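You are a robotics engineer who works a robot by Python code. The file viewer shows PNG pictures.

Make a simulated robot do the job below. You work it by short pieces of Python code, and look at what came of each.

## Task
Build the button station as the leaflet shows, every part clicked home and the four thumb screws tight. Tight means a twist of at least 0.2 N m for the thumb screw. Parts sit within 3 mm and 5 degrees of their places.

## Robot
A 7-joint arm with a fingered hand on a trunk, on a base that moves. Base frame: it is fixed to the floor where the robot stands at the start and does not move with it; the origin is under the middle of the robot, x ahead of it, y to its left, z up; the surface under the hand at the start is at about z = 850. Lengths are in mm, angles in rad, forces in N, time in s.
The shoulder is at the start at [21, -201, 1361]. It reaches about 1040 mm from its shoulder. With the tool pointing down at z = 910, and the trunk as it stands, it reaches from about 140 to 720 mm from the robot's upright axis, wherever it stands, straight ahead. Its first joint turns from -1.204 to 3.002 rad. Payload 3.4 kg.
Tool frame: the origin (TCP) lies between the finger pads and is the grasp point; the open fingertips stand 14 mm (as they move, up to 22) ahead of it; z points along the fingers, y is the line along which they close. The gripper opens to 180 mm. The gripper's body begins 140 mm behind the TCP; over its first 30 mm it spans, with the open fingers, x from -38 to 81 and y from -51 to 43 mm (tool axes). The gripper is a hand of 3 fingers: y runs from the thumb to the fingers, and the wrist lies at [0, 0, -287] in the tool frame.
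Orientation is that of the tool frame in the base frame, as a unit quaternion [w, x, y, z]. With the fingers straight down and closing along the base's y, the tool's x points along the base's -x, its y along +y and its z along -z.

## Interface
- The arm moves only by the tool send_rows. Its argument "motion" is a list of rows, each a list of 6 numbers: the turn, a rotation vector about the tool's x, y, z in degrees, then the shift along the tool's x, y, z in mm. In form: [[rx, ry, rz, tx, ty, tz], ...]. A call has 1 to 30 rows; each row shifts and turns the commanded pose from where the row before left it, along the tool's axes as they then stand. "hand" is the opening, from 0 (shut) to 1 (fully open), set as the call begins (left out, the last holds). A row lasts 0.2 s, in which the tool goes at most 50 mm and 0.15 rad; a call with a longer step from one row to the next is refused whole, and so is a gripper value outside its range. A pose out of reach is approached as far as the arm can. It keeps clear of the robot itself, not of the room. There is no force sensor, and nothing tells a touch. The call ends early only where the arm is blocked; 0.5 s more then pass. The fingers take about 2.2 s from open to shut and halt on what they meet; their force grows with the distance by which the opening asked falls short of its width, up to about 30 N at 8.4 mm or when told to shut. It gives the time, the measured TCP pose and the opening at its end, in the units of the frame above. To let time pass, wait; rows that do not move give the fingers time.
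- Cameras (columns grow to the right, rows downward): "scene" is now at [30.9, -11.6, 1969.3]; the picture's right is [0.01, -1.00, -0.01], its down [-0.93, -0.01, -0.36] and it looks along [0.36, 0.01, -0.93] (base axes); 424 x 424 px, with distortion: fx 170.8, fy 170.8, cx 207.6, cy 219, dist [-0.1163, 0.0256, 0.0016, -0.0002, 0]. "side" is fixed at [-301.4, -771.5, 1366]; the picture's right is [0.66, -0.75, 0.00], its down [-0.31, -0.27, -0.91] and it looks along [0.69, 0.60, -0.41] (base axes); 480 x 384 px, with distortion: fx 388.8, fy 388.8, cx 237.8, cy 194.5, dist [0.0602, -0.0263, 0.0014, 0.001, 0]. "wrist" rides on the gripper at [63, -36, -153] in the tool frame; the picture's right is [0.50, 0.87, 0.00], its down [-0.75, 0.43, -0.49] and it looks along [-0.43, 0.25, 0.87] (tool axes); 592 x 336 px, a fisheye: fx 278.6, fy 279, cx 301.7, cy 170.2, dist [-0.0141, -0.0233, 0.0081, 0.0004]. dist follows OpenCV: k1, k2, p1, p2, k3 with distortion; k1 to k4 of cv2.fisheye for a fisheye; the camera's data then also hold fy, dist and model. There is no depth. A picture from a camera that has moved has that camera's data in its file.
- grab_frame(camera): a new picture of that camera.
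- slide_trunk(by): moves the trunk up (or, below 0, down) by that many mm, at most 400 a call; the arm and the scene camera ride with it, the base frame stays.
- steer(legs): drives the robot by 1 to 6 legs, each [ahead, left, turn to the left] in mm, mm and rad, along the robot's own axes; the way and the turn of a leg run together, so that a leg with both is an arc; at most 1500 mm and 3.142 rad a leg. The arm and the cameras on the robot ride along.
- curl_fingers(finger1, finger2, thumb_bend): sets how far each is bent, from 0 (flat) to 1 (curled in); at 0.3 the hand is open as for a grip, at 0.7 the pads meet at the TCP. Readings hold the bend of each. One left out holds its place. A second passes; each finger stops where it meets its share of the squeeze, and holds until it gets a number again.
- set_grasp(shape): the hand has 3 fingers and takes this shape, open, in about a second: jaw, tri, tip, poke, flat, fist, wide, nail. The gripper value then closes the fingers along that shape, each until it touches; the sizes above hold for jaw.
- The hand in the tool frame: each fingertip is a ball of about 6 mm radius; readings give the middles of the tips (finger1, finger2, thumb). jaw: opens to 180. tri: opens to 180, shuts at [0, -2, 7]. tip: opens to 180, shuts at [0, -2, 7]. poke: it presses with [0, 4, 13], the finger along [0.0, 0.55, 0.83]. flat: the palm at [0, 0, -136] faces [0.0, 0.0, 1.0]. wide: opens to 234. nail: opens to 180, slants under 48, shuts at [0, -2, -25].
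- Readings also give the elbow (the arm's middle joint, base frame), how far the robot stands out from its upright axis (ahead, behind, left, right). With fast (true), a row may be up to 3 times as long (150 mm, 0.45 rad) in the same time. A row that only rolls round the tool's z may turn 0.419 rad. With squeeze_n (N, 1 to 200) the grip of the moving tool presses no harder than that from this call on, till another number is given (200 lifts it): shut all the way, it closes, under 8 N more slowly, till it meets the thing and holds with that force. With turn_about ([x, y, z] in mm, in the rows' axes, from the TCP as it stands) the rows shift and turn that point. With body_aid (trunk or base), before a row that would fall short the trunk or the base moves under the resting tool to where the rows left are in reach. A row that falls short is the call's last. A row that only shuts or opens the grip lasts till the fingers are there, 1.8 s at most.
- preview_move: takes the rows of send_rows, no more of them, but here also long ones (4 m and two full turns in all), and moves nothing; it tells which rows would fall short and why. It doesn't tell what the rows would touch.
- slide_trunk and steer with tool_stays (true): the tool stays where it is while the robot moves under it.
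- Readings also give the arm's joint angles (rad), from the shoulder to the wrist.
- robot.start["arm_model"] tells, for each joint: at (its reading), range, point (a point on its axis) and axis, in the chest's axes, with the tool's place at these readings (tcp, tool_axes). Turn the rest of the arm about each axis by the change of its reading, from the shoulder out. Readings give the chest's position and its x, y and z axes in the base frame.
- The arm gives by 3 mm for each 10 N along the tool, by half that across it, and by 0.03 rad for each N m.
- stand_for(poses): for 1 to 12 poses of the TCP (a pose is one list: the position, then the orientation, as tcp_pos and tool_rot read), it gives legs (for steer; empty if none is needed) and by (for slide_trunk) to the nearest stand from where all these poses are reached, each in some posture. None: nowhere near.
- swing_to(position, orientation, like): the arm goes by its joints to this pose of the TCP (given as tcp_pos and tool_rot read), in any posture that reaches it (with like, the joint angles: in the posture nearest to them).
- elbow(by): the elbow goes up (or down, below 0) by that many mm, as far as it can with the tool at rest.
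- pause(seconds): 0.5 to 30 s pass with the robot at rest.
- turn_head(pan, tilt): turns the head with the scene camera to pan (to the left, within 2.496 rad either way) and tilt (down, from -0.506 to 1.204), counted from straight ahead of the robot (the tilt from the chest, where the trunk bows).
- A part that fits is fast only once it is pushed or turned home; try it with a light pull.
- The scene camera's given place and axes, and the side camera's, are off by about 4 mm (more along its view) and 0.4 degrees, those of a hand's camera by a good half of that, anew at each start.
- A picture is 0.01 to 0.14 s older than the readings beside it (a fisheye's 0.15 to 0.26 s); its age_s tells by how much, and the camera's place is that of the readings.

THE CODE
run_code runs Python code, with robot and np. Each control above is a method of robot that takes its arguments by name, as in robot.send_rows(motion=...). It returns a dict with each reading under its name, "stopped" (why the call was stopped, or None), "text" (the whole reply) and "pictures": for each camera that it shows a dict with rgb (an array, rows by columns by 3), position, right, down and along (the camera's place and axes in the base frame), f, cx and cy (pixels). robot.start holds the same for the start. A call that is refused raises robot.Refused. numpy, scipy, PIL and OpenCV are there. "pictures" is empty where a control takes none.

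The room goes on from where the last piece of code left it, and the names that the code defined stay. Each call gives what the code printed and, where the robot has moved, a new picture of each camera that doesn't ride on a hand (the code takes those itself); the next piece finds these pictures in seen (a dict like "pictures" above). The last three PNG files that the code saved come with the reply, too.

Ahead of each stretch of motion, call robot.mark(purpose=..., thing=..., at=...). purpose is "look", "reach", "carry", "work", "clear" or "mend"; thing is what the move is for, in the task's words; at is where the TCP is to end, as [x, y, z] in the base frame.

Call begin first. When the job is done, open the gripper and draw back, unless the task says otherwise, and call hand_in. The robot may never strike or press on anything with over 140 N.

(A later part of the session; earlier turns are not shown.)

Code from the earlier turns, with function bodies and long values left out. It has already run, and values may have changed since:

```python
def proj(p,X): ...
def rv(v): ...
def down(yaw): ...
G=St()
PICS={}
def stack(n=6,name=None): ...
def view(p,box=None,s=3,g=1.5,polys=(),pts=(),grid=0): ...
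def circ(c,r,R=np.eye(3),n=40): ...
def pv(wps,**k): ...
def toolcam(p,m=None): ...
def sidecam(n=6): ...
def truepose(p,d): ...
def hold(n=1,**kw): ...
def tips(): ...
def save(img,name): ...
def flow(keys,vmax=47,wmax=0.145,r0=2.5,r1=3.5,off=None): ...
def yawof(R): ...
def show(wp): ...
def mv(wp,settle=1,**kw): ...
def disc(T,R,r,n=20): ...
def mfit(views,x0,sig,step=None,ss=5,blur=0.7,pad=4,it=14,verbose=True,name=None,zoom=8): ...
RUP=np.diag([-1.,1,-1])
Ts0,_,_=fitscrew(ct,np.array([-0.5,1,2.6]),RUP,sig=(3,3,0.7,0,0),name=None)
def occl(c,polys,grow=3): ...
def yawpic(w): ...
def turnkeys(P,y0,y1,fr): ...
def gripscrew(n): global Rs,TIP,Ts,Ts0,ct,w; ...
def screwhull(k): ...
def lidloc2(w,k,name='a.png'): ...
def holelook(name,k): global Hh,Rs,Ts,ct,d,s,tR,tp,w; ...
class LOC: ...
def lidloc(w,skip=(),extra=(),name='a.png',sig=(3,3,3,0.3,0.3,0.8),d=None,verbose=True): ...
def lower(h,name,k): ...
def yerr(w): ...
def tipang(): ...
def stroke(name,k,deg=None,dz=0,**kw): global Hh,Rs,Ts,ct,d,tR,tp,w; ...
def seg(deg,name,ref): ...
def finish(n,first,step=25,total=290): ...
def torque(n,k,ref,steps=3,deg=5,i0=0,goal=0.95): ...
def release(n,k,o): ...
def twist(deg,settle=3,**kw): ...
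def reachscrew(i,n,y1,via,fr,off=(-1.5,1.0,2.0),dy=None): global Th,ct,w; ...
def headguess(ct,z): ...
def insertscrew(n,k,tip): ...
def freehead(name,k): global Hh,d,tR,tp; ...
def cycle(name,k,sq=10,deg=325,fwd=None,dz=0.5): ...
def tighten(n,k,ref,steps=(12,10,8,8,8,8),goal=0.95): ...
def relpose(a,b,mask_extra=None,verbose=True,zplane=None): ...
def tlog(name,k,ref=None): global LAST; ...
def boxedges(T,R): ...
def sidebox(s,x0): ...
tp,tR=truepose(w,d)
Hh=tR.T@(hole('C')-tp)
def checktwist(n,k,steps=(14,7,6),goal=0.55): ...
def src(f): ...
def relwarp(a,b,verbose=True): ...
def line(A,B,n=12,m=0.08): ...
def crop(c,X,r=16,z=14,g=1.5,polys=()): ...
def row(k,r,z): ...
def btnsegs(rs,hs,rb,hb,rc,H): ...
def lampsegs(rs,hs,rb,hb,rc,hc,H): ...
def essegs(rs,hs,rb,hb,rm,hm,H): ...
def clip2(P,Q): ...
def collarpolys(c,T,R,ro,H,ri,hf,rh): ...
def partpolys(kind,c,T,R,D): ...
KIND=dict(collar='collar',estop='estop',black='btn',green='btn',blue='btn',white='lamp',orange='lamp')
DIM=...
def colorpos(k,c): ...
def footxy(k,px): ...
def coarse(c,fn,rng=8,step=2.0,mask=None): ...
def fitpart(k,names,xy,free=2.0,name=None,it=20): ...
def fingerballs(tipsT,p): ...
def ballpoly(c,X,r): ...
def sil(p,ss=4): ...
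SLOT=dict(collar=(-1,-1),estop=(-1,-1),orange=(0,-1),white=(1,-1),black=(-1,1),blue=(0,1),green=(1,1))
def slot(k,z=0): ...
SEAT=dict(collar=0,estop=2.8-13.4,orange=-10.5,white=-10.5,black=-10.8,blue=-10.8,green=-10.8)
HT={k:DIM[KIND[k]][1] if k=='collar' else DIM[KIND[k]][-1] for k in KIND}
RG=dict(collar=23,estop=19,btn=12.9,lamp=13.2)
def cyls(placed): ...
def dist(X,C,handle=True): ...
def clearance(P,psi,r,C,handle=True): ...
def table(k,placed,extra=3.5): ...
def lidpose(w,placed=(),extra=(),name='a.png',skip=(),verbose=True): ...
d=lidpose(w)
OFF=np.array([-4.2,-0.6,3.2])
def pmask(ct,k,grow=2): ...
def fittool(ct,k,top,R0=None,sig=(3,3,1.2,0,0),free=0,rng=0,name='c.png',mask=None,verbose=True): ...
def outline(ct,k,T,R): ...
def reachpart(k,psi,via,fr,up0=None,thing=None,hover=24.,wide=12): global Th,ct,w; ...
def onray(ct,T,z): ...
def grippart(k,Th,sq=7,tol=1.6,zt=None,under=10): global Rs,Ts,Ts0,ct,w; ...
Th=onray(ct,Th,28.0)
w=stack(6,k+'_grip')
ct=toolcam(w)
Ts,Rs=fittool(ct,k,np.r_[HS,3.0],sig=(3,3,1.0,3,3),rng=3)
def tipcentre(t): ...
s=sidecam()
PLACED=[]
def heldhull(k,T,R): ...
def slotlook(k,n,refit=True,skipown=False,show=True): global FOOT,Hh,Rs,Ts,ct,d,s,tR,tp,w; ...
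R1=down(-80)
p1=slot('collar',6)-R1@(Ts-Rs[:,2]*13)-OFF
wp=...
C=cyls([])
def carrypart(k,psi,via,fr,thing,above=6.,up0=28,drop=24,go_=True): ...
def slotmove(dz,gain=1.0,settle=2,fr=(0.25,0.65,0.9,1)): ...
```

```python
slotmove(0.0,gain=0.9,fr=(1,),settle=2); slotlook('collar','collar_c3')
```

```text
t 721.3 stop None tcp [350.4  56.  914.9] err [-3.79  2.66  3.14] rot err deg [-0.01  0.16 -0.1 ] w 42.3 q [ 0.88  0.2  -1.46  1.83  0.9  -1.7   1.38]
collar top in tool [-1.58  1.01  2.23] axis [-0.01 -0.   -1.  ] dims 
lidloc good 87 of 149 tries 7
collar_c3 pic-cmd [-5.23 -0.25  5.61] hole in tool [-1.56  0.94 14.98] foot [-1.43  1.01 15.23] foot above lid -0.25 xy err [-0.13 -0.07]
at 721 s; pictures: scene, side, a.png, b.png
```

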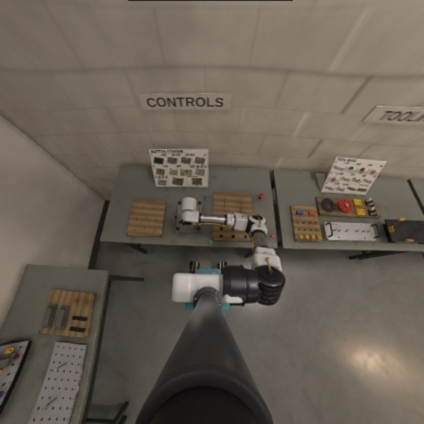

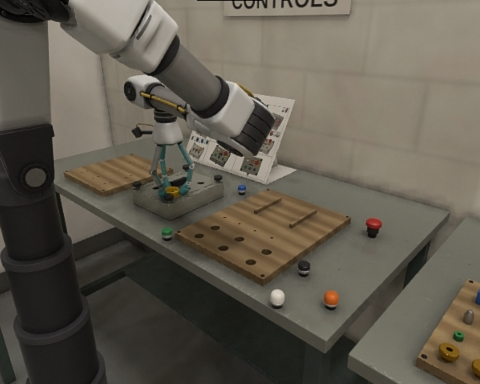

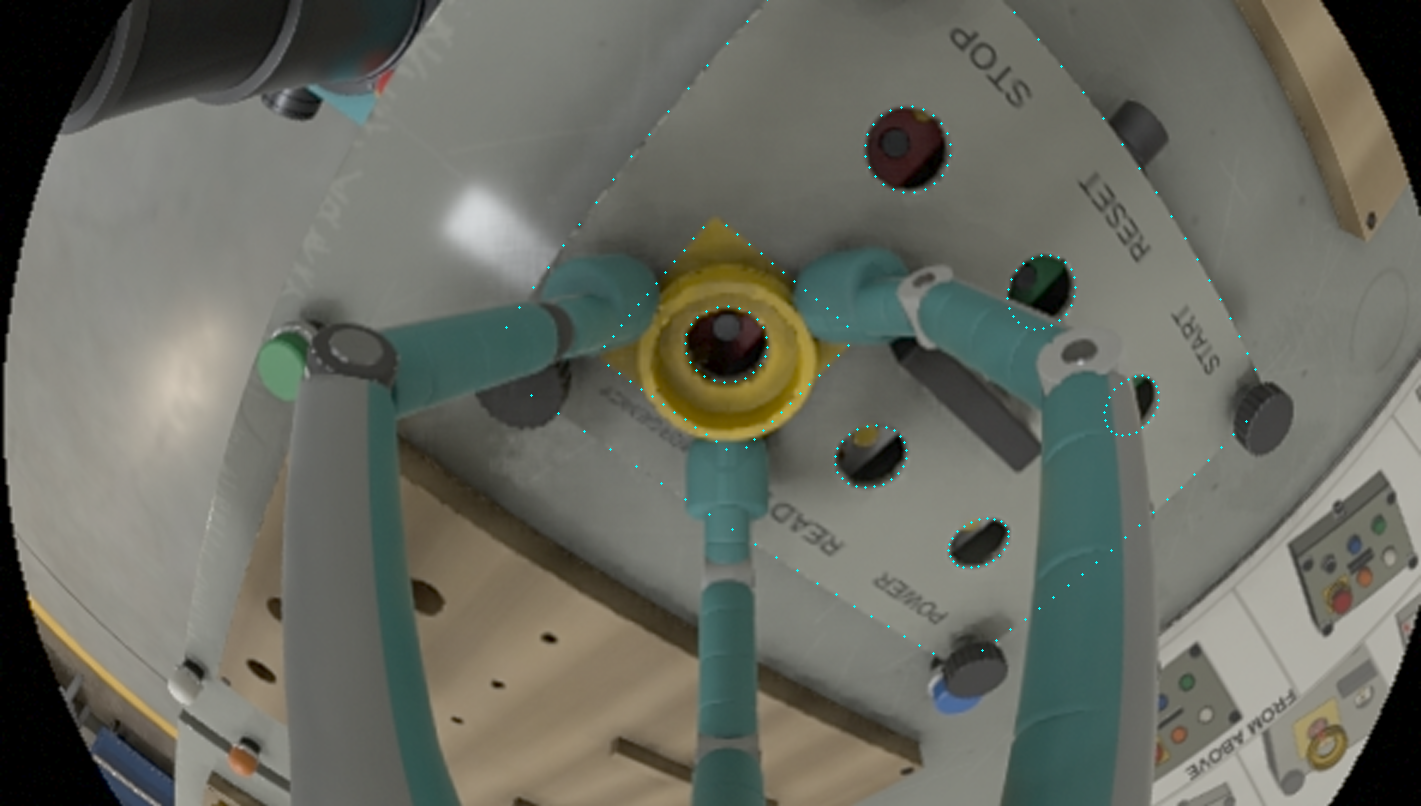

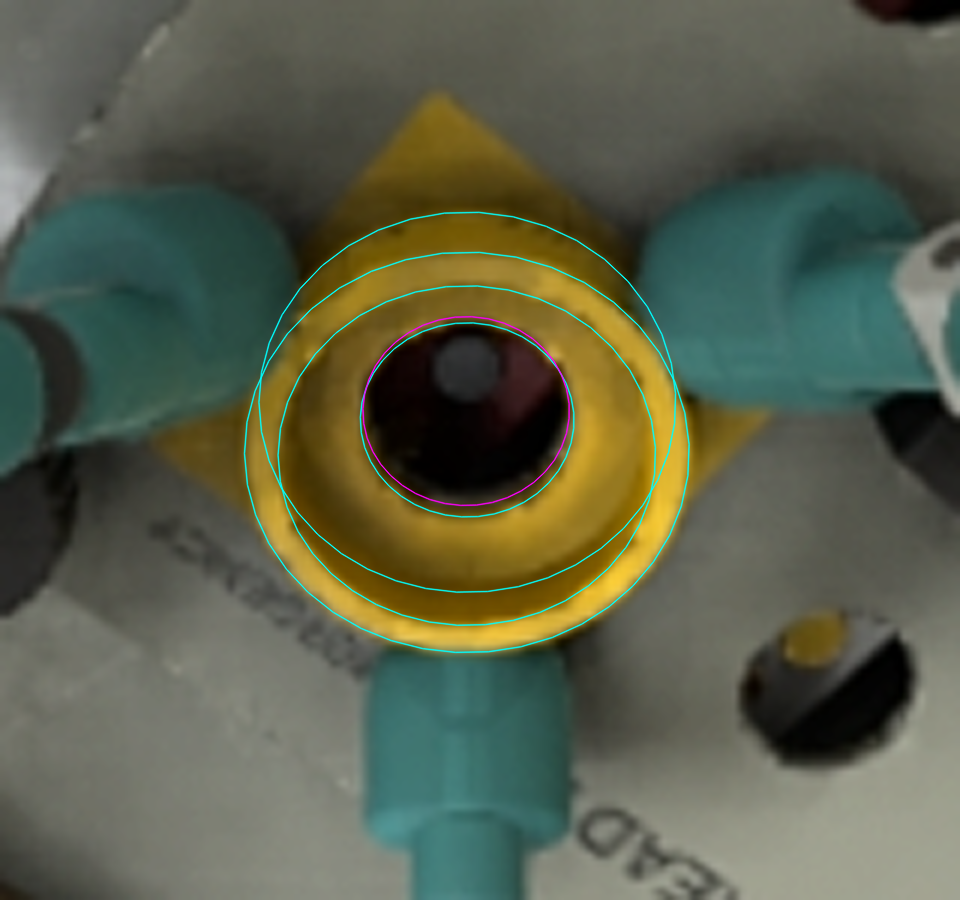

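```python
robot.mark(purpose='work',thing='yellow collar',at=[round(float(a)) for a in slot('collar',15)])
mv([(G.p-[0,0,1.5],G.R.copy()),(G.p-[0,0,3.0],G.R.copy())],settle=2); tips(); slotlook('collar','collar_c4',show=False)
relpose('collar_c3','collar_c4')
```

```text
t 722.6 stop None tcp [351.1  54.3 913.7] err [-3.09  0.96  4.94] rot err deg [ 0.07  0.09 -0.1 ] w 38.9 q [ 0.87  0.2  -1.46  1.83  0.9  -1.69  1.38]
t 722.6 w 38.9 tips [[20.0, 10.9, 6.1], [-19.9, 12.5, 6.3], [0.2, -23.6, 5.6]]
collar top in tool [-1.65  0.54  2.25] axis [-0.01 -0.02 -1.  ] dims 
lidloc good 93 of 149 tries 7
collar_c4 pic-cmd [-4.67 -0.24  7.52] hole in tool [-1.47  0.43 13.88] foot [-1.58  0.82 15.25] foot above lid -1.36 xy err [ 0.12 -0.38]
collar_c3 -> collar_c4 lid 128 [ 0.69  0.03 -1.65  0.   -0.04  0.02] sd yaw 0.012
collar_c3 -> collar_c4 fixed 69 [ 0.73  0.09 -1.72 -0.   -0.03 -0.01] sd yaw 0.01
at 723 s; pictures: scene, side, b.png
```

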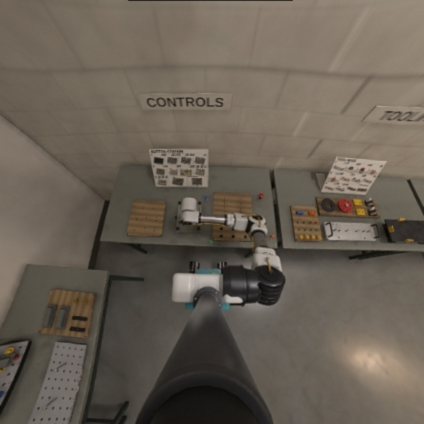

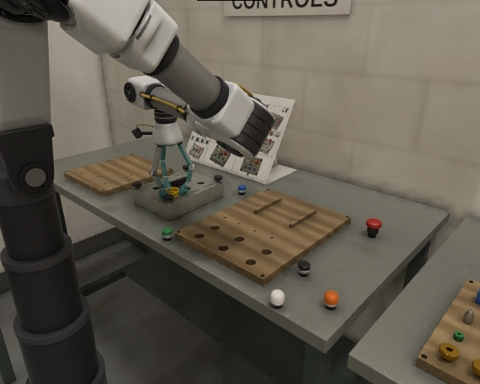

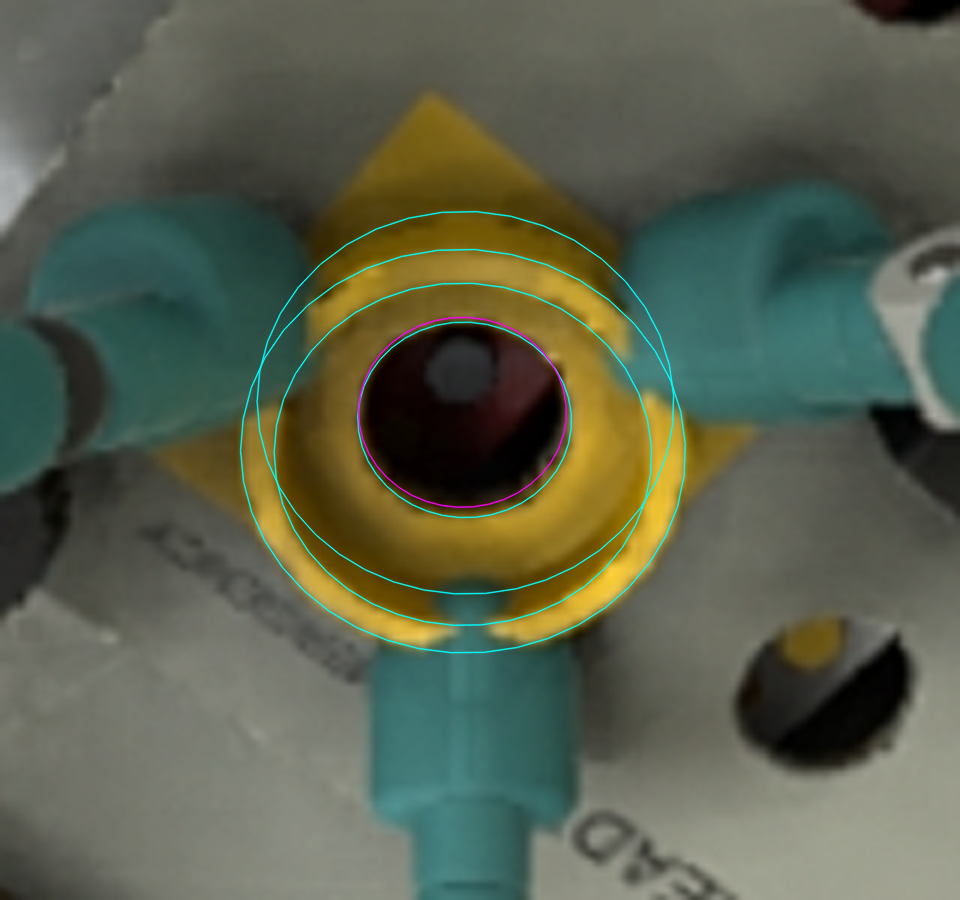

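```python
robot.mark(purpose='clear',thing='yellow collar',at=[round(float(a)) for a in slot('collar',45)])
hold(1,hand=53/180); tips()
mv([(G.p+[0,0,3],G.R.copy()),(G.p+[0,0,12],G.R.copy()),(G.p+[0,0,24],G.R.copy())],settle=2); tips()
def seated(k,n,name='b.png',sig=(2,2,0.3,0,0),rng=3):
    """pose of a placed part against its slot, from a wrist picture"""
    global w,d,tp,tR
    w=stack(6,n); d=lidpose(w,list(set(PLACED)|{k}),name=None); tp,tR=truepose(w,d); ct=toolcam(w)
    T0=tR.T@(slot(k,SEAT[k]+HT[k])-tp); T,R=fittool(ct,k,T0,R0=tR.T,sig=sig,rng=rng,verbose=False); e=tR@(T-T0)
    print(n,'off its place',e.round(2),'tilt deg',np.degrees(np.arccos(np.clip((tR@R)[2,2],-1,1))).round(1),'pic-cmd',(tp-G.p).round(1))
    u=proj(ct,T)[0]; save(view(ct,(u[0]-70,u[1]-70,u[0]+70,u[1]+70),s=6,g=1.6,polys=outline(ct,k,T,R)+[(circ(tR.T@(slot(k)-tp),11.35),(255,0,255))]),name); return e
e=seated('collar','collar_rel'); save(view(w,s=2.4),'a.png')
```

```text
t 723.9 w 51.8 tips [[28.2, 15.7, 7.2], [-28.8, 15.2, 6.8], [0.7, -31.7, 7.1]]
t 724.9 stop None tcp [350.5  54.9 936.2] err [-3.69  1.56  3.44] rot err deg [-0.01  0.16 -0.1 ] w 52.9 q [ 0.89  0.2  -1.43  1.87  0.93 -1.74  1.4 ]
t 724.9 w 52.9 tips [[28.2, 15.7, 7.2], [-28.6, 16.8, 7.4], [0.8, -32.7, 8.3]]
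lidloc good 93 of 147 tries 7
collar_rel off its place [-0.64  0.17 -0.73] tilt deg 0.0 pic-cmd [-4.9 -0.5  2.4]
at 725 s; pictures: scene, side, c.png, b.png, a.png
```

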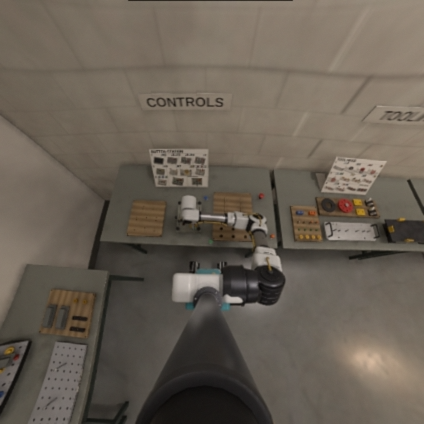

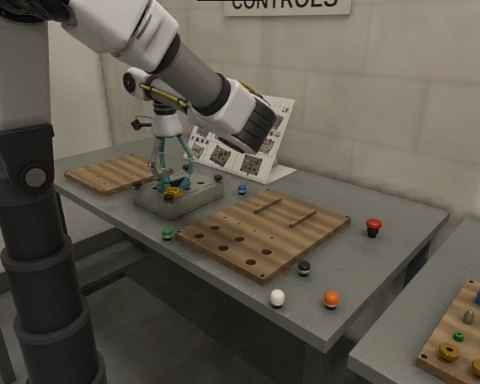

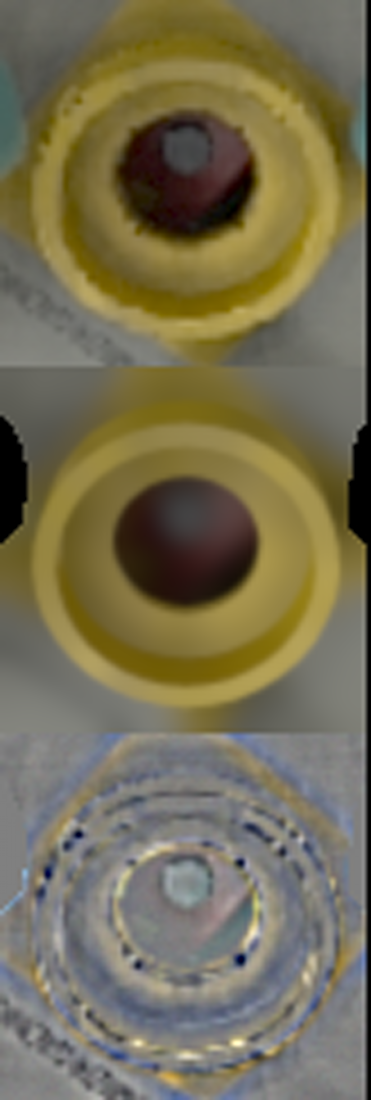

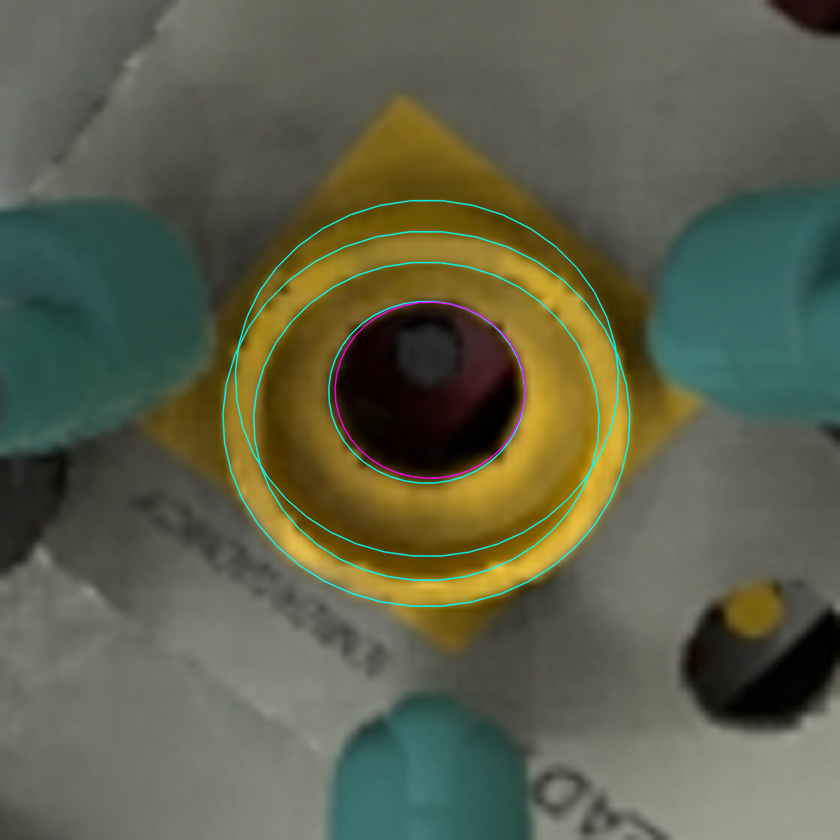

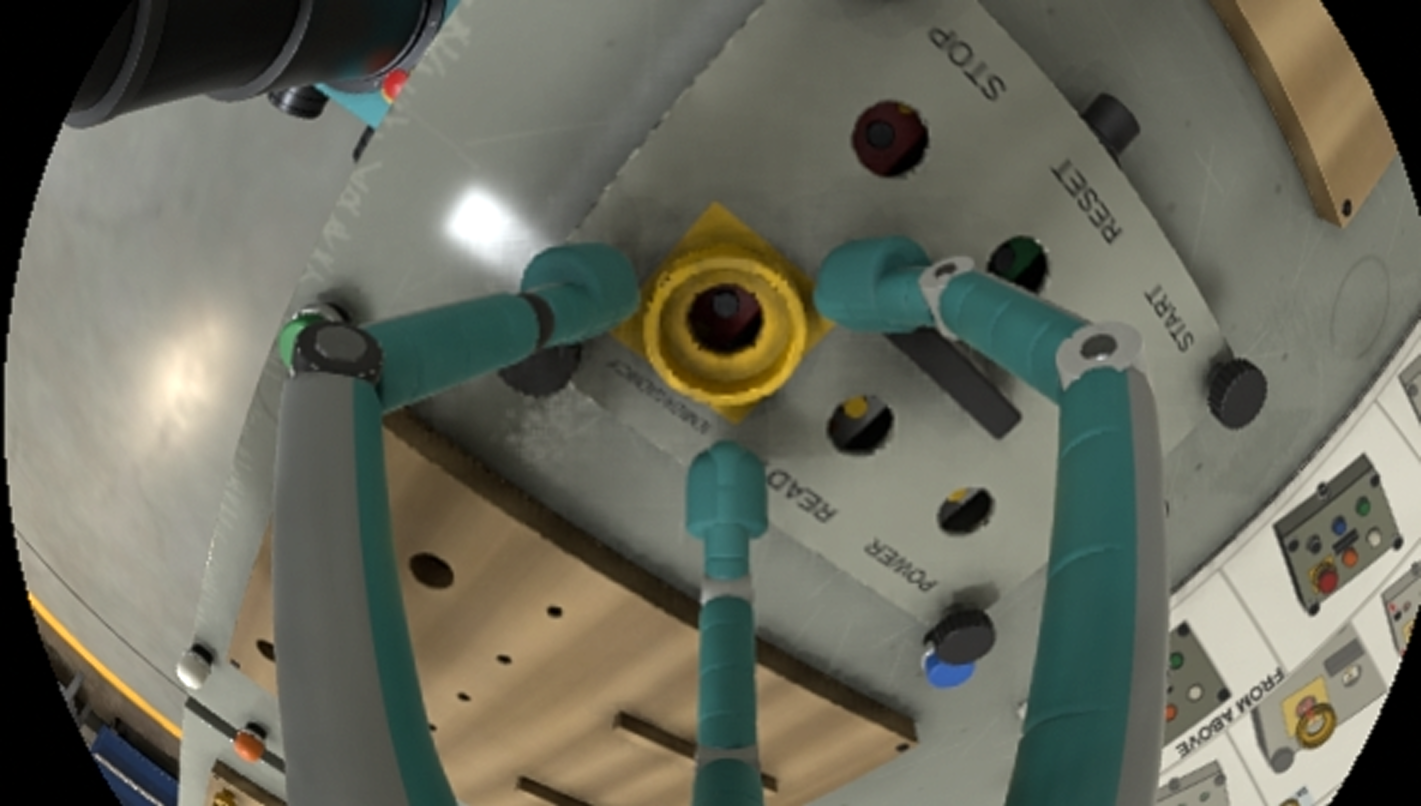

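```python
PLACED=['collar']; OFF=np.array([-4.2,-0.4,4.2])
reachpart('estop',-80,[np.array([470,-200,962.])],(0,0,0.5,1,1),up0=20,thing='red emergency stop')
```

```text
16 every row is in reach
fingertips at the last pose, as now bent (base frame): [[601.0, -418.0, 912.0], [612.0, -474.0, 912.0], [558.0, -455.0, 911.0]]
t 728.7 stop None tcp [ 590.8 -447.1  919.4] err [-2.2   2.45  3.3 ] rot err deg [ 0.15  0.18 -0.02] w 50.8 q [ 1.04  0.72 -1.2   1.15  1.21 -1.41  0.21]
t 728.7 w 50.8 tips [[26.8, 14.1, 6.5], [-27.3, 15.5, 6.8], [0.3, -31.0, 7.6]]
estop top in tool [-3.56  0.39 24.37] axis [ 0.  0. -1.] dims
at 729 s; pictures: scene, side, a.png, c.png, b.png
```

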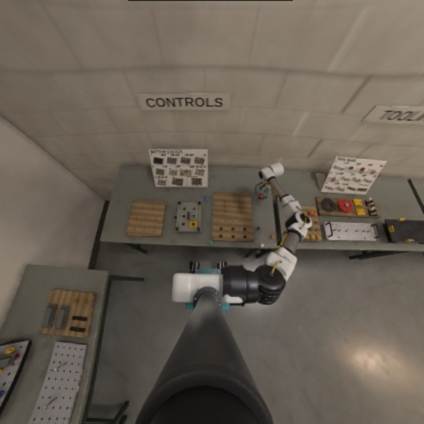

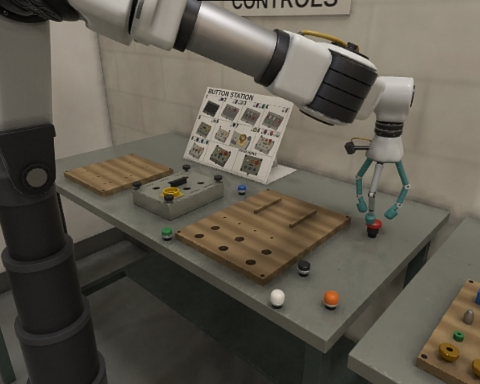

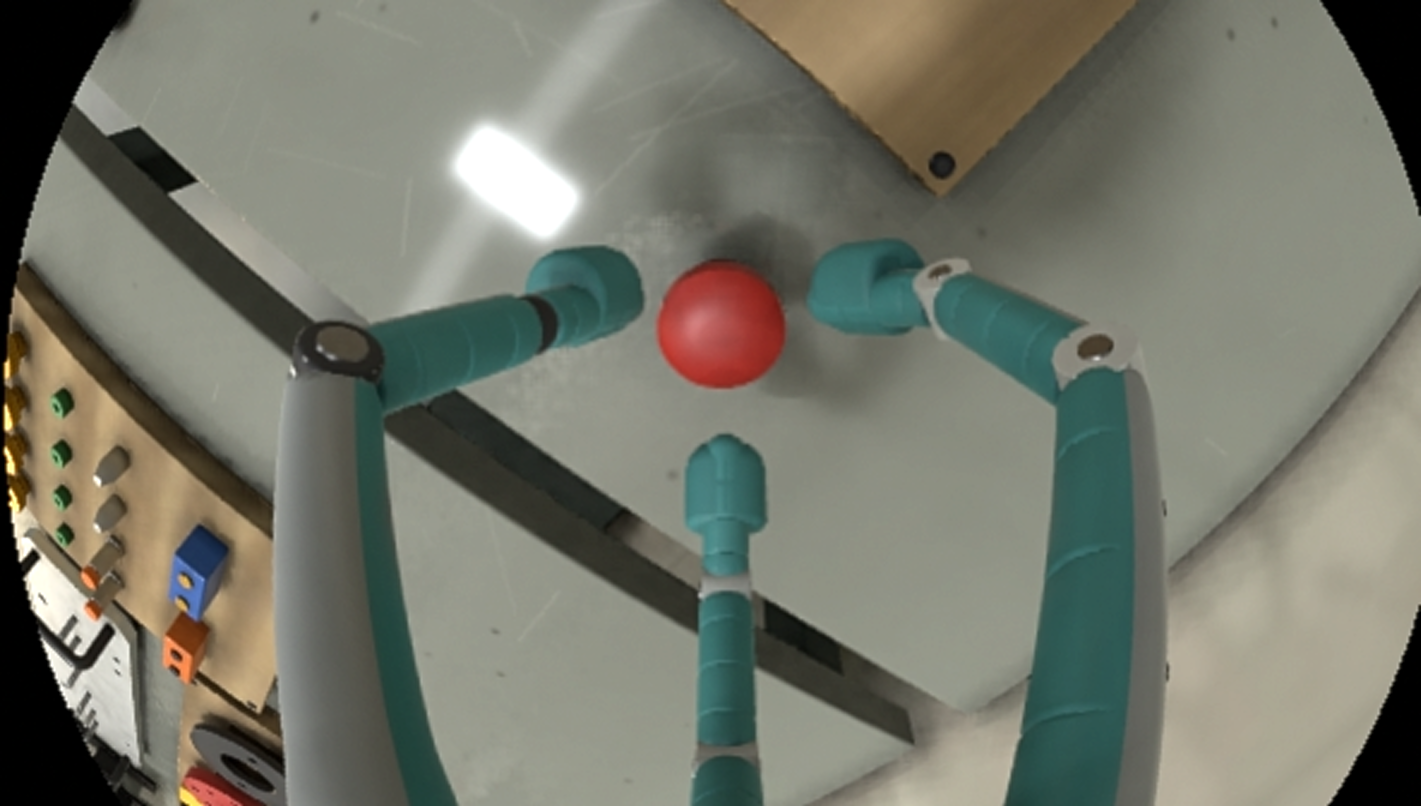

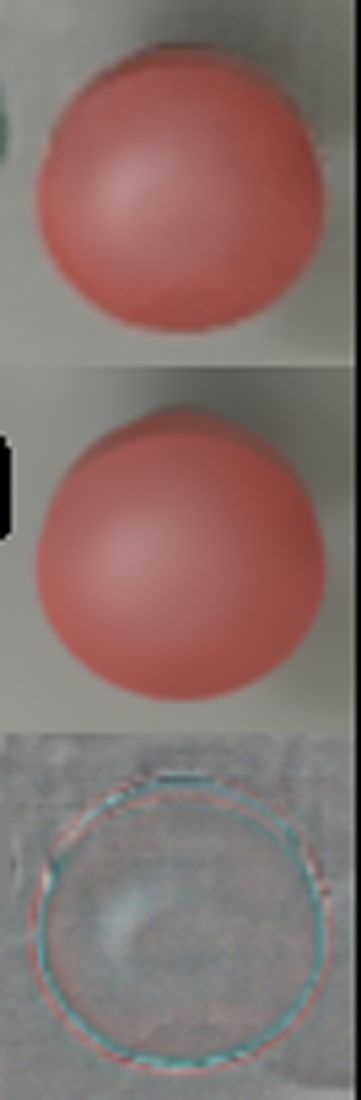

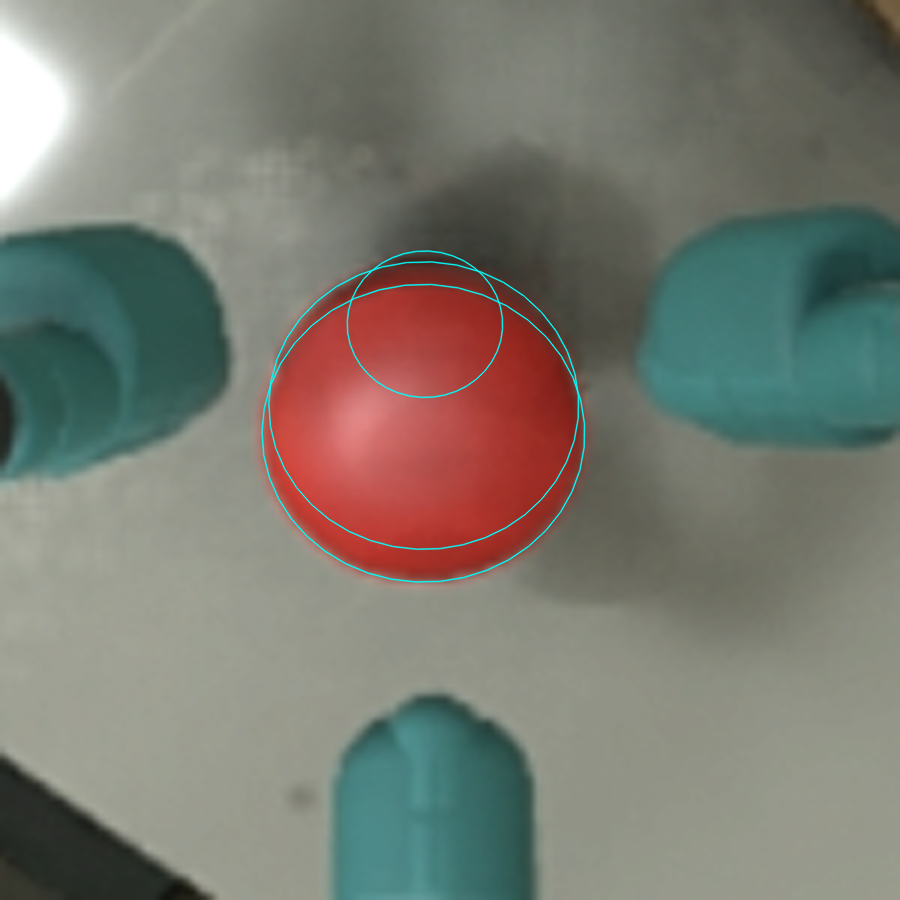

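```python
Th=onray(ct,Th,23.8); print(Th)
grippart('estop',Th,sq=9,under=8)
s=sidecam(); save(view(s,(345,195,405,245),s=14),'b.png')
```

```text
[-3.35  0.27 23.8 ]
t 730.0 stop None tcp [ 589.5 -451.2  893. ] err [-2.85  1.16  2.2 ] rot err deg [-0.01  0.16 -0.1 ] w 50.8 q [ 1.02  0.69 -1.21  1.08  1.2  -1.37  0.18]
estop top in tool [-1.49  1.43 -0.57] axis [ 0.  0. -1.] dims 
t 732.0 w 35.5 tips [[20.6, 11.5, 7.2], [-20.0, 12.2, 7.1], [0.3, -22.0, 5.9]]
estop top in tool [-1.89  2.28 -1.53] axis [ 0.01  0.02 -1.  ] dims
at 732 s; pictures: scene, side, c.png, a.png, b.png
```

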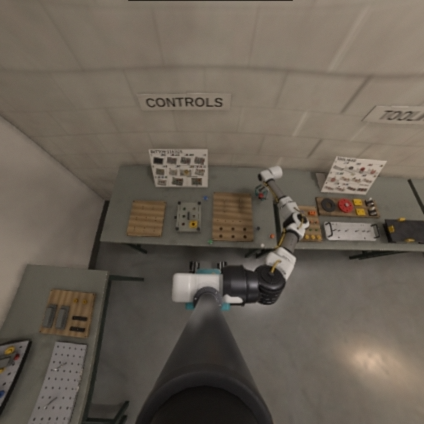

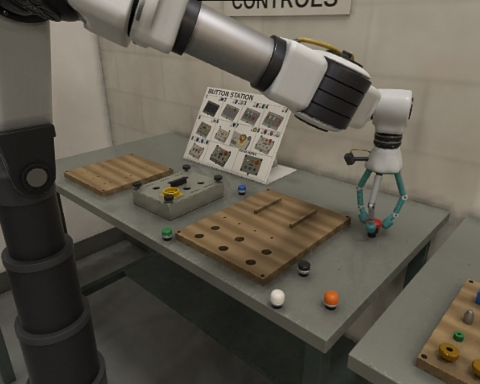

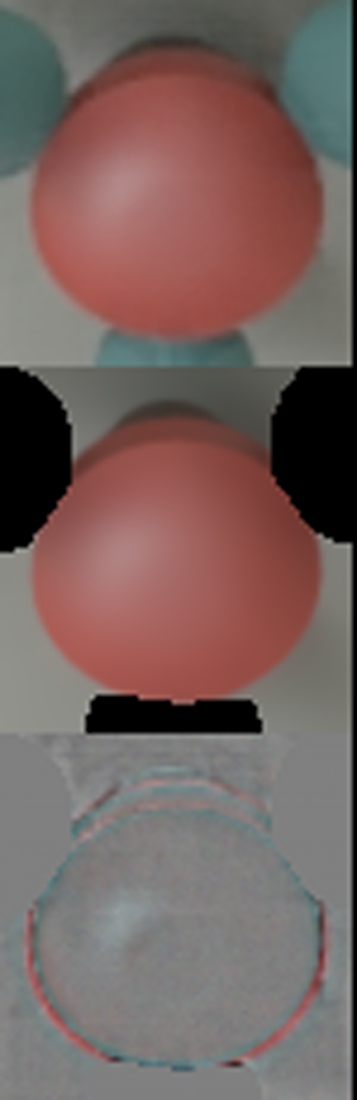

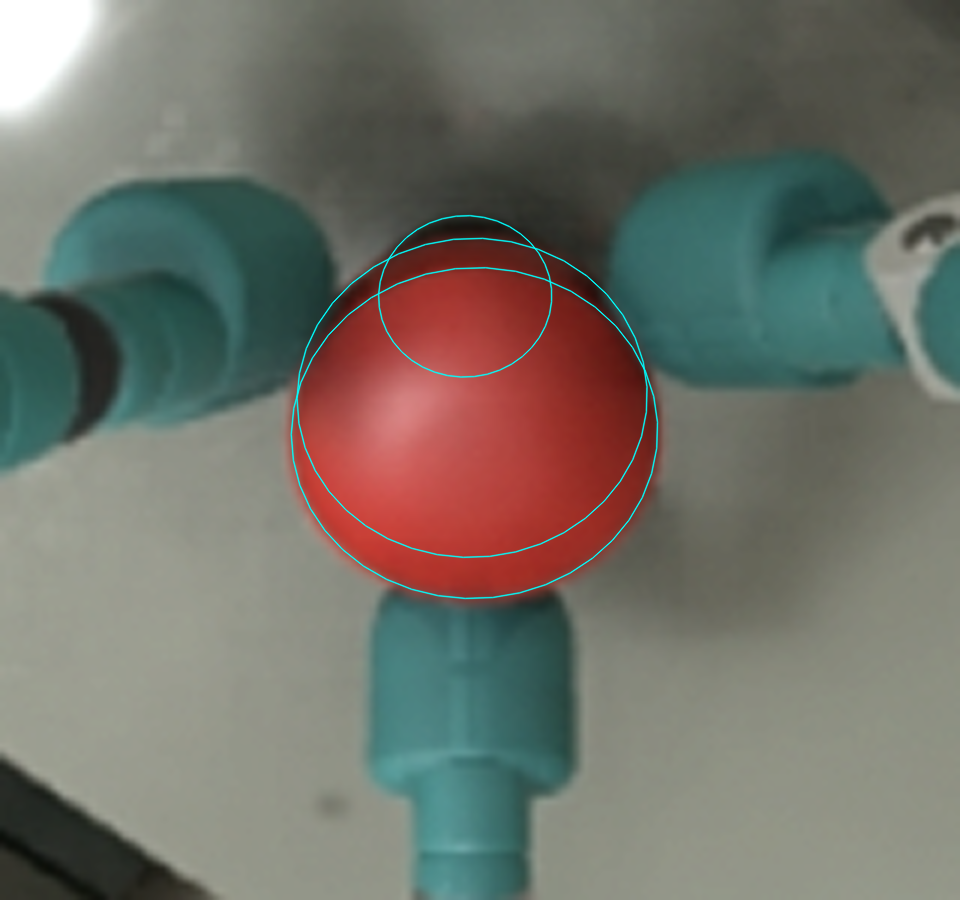

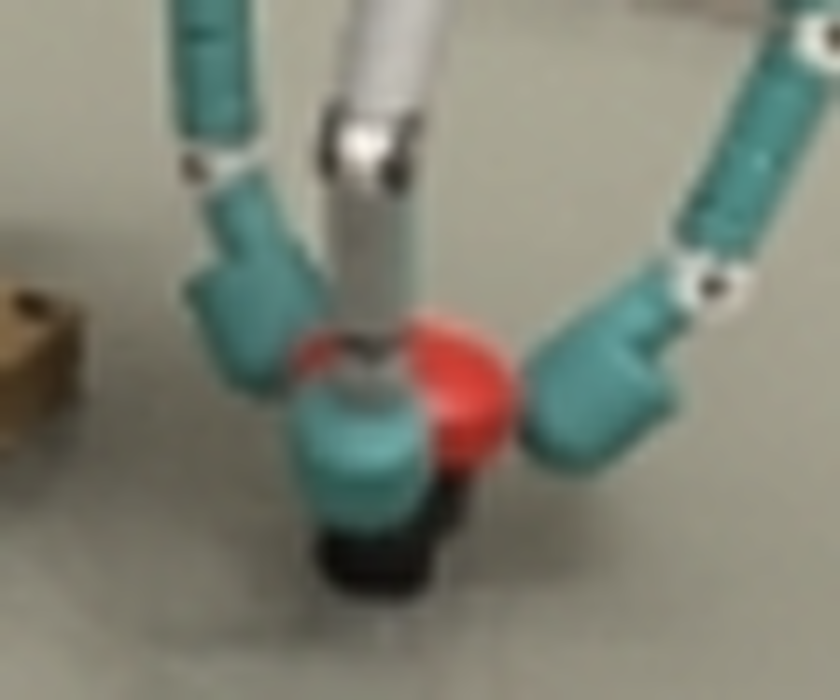

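```python
for n in ('estop_hover','estop_pre','estop_grip'):
    c_=toolcam(PICS[n]); print(n,end=' ')
    T_,R_=fittool(c_,'estop',{'estop_hover':Th,'estop_pre':Ts0,'estop_grip':Ts}[n],sig=(3,3,0.01 if n!='estop_grip' else 1,0,0),free=[0.3,0,0,1,1,1,0.01],name=None)
relpose('estop_pre','estop_grip')
def hi(n,box=(268,105,338,185),z=9,g=2.6): return view(PICS[n],box,s=z,g=g)
save(np.hstack([hi('estop_pre'),hi('estop_grip')]),'a.png')
s0=PICS['side_parts']; s=sidecam(16)
save(np.hstack([view(s0,(360,212,390,242),s=22,g=2),view(s,(360,212,390,242),s=22,g=2)]),'b.png')
```

```text
estop_hover estop top in tool [-3.39  0.24 23.8 ] axis [ 0.  0. -1.] dims [10.9 13.4 14.1 32.8 18.9 41.4 45.4]
estop_pre estop top in tool [-1.49  1.41 -0.57] axis [ 0.  0. -1.] dims [10.7 13.4 14.1 32.5 19.  41.3 45.4]
estop_grip estop top in tool [-1.74  2.07 -2.03] axis [ 0.  0. -1.] dims [11.  13.4 14.1 32.5 19.1 41.8 45.4]
estop_pre -> estop_grip fixed 35 [-0.2  -0.03 -2.11 -0.04 -0.04 -0.01] sd yaw 0.015
at 732 s; pictures: a.png, b.png
```

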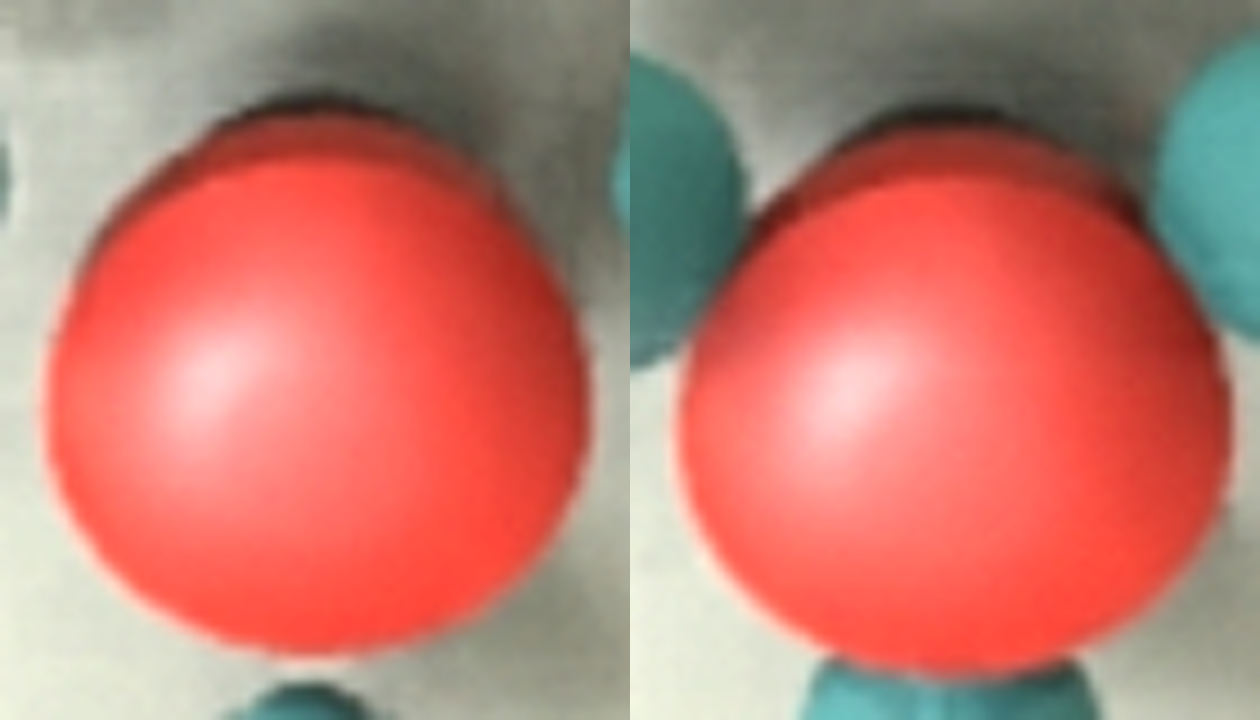

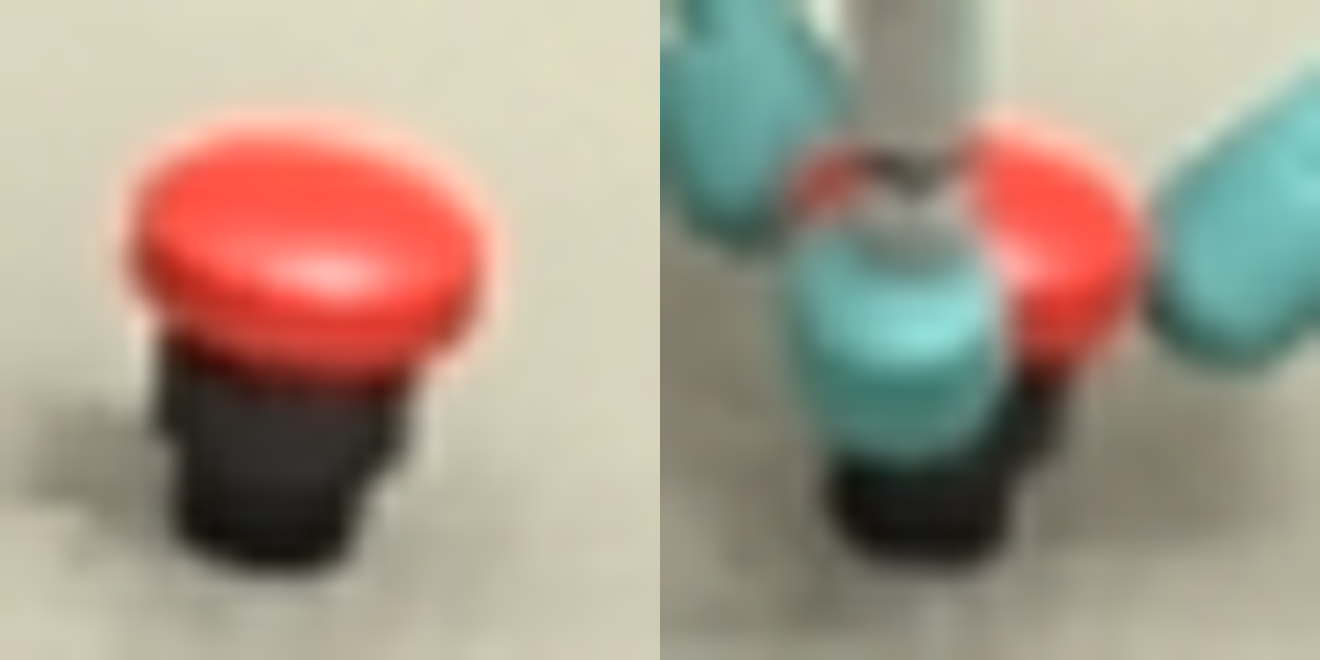

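```python
Ts=onray(ct,Ts,-2.4); Rs=RUP.copy(); print(Ts)
OFF=np.array([-4.9,-0.2,4.8])
carrypart('estop',-80,[np.array([455,-180,985.])],(0,0,0.5,1,1),'red emergency stop',above=8,up0=30,drop=28)
s=sidecam(12); u=proj(s,slot('estop',25))[0]; save(view(s,(u[0]-25,u[1]-25,u[0]+25,u[1]+25),s=16,g=1.8),'c.png')
```

```text
[-1.52  2.06 -2.4 ]
18 every row is in reach
fingertips at the last pose, as now bent (base frame): [[357.0, 75.0, 945.0], [365.0, 36.0, 945.0], [328.0, 50.0, 946.0]]
clearance [170, 140, 116, 98, 59, 30, 26, 13, 0, 0]
t 736.8 stop None tcp [350.2  53.8 953.7] err [-2.55  0.77  5.1 ] rot err deg [-0.01  0.16 -0.1 ] w 36.1 q [ 0.97  0.22 -1.48  1.91  1.   -1.71  1.45]
t 736.8 w 36.1 tips [[20.6, 11.5, 7.2], [-19.5, 10.9, 6.5], [0.3, -22.0, 5.9]]
estop top in tool [-1.67  1.64 -2.62] axis [-0.    0.01 -1.  ] dims 
lidloc good 99 of 155 tries 7
estop_c1 pic-cmd [-5.02 -0.9   6.95] hole in tool [-0.96  2.55 53.13] foot [-1.5   1.3  42.78] foot above lid 10.35 xy err [0.54 1.25]
at 737 s; pictures: scene, side, a.png, b.png, c.png
```

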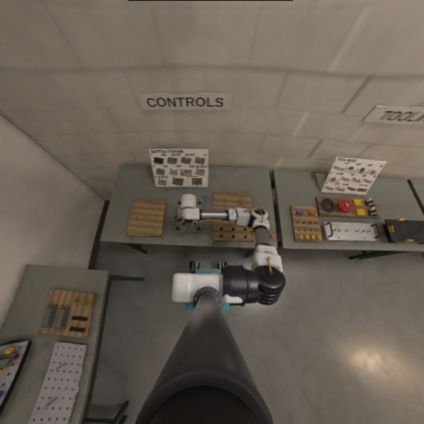

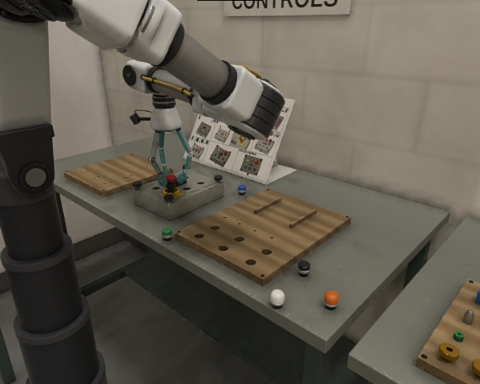

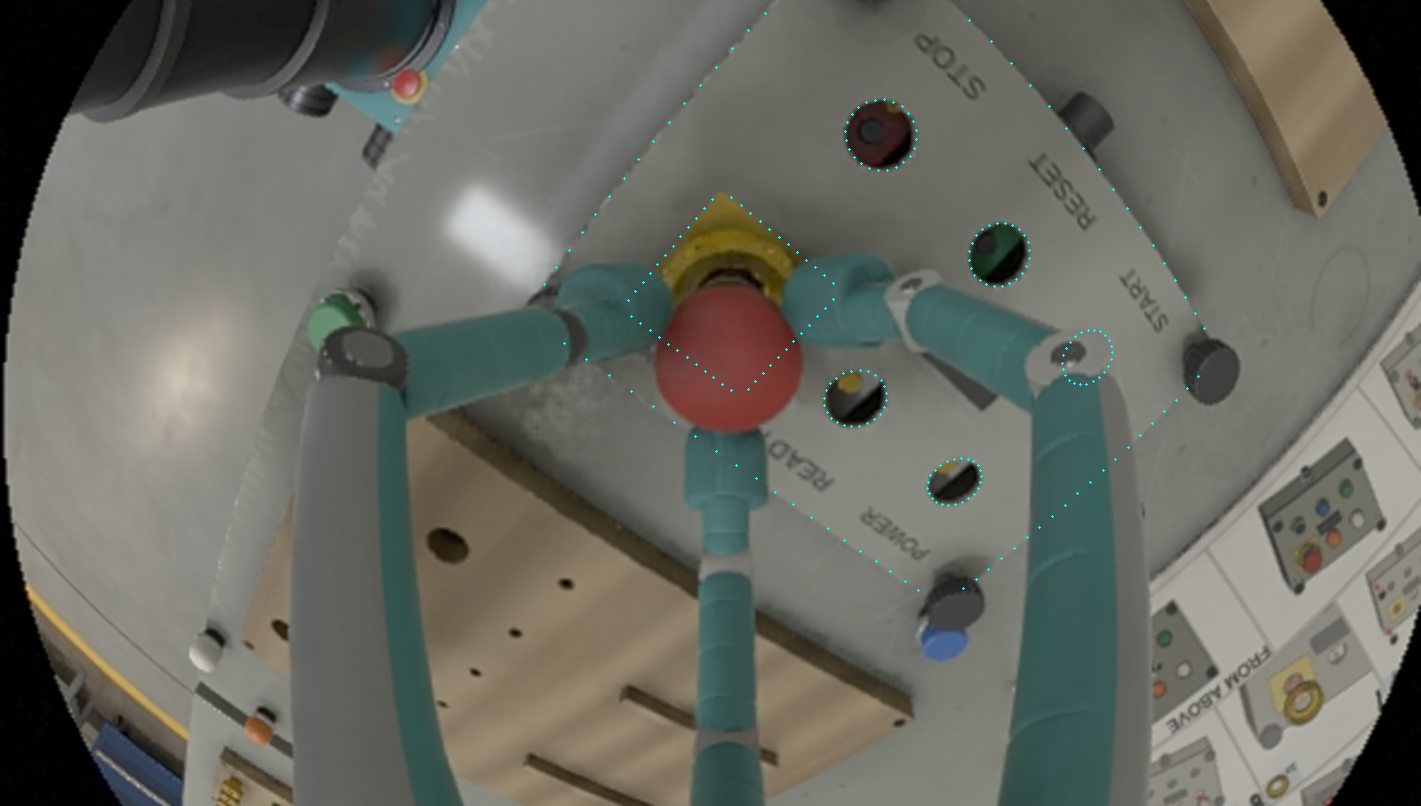

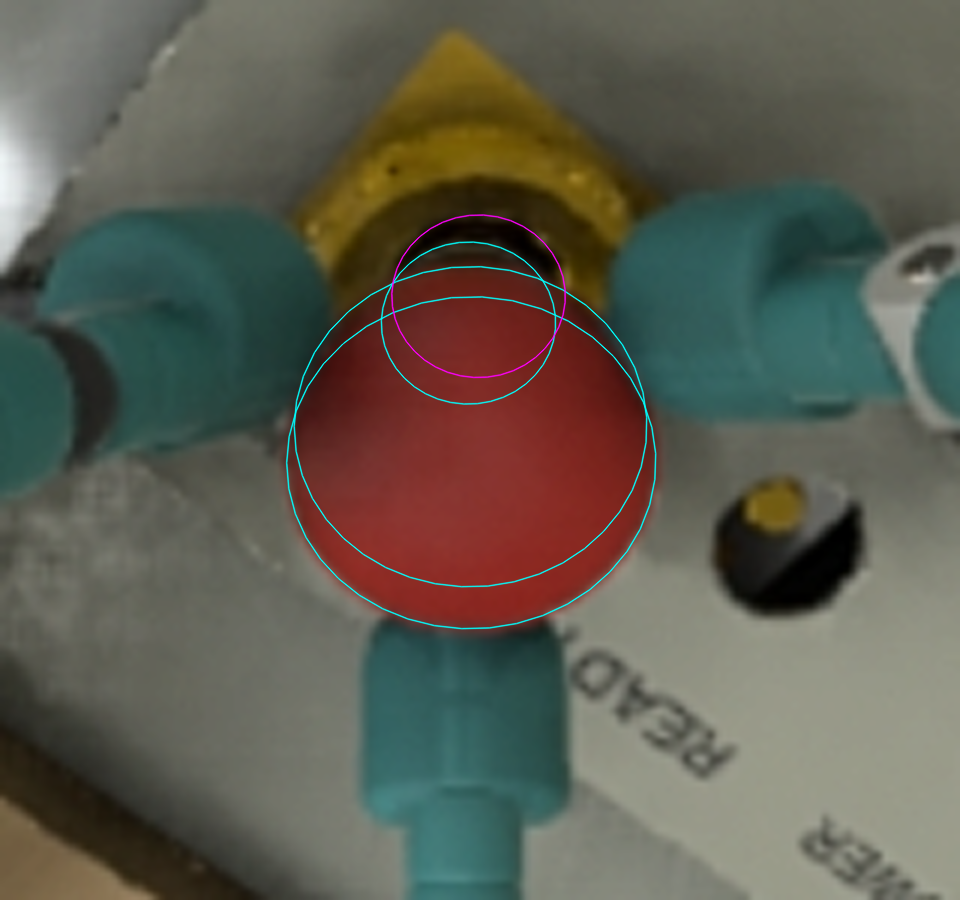

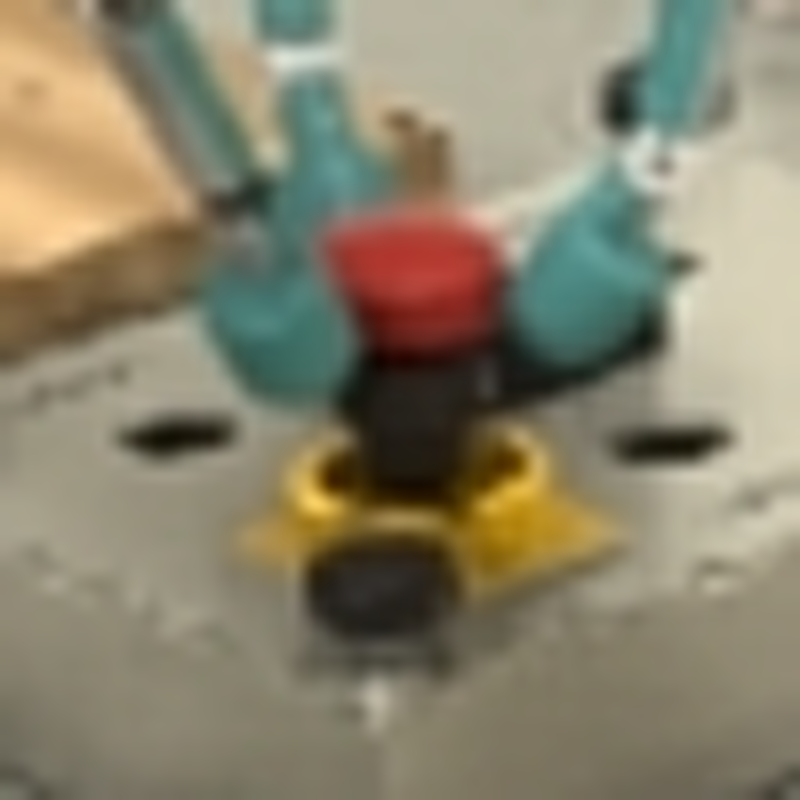

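```python
slotmove(5.0,gain=0.9,fr=(0.4,0.85,1),settle=3); slotlook('estop','estop_c2',show=False)
def sidefit(k,s,T,R,name='c.png',sig=(3,3,1,2,2),extra=()):
    """T: top in the world"""
    kind=KIND[k]; D=DIM[kind]; v=T-s['position']; v[2]=0; v/=np.linalg.norm(v); a=np.array([v[1],-v[0],0])
    def f(x):
        R_=rv(np.radians(x[2])*v)@R; return partpolys(kind,s,T+a*x[0]+[0,0,x[1]]-R_[:,2]*HT[k],R_,D)
    m=pmask(s,k,1)
    if len(extra): m=m|occl(s,extra,0)
    x=mfit([(s,f,m)],np.zeros(3),[3,2,3],step=[.7,.7,2],name=name,verbose=False,zoom=14); print('side: shift to the right, up, lean',x.round(2),'right is',a.round(2)); return x
s=sidecam(12); u=proj(s,slot('estop',25))[0]
save(view(s,(u[0]-20,u[1]-20,u[0]+20,u[1]+20),s=20,g=1.8,polys=[tp+P@tR.T for P in outline(ct,'estop',Ts,Rs)]+[(circ(slot('collar',13),22.6),(255,0,255))]),'c.png')
```

```text
t 738.1 stop None tcp [350.7  54.6 946.4] err [-3.08  0.9   2.8 ] rot err deg [-0.01  0.16 -0.1 ] w 36.1 q [ 0.97  0.21 -1.49  1.89  0.99 -1.7   1.44]
estop top in tool [-1.46  1.64 -2.89] axis [ 0.01  0.01 -1.  ] dims 
lidloc good 99 of 154 tries 7
estop_c2 pic-cmd [-5.14 -0.71  5.28] hole in tool [-1.53  1.52 46.47] foot [-1.69  0.98 42.5 ] foot above lid 3.97 xy err [0.17 0.54]
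at 738 s; pictures: scene, side, b.png, c.png
```

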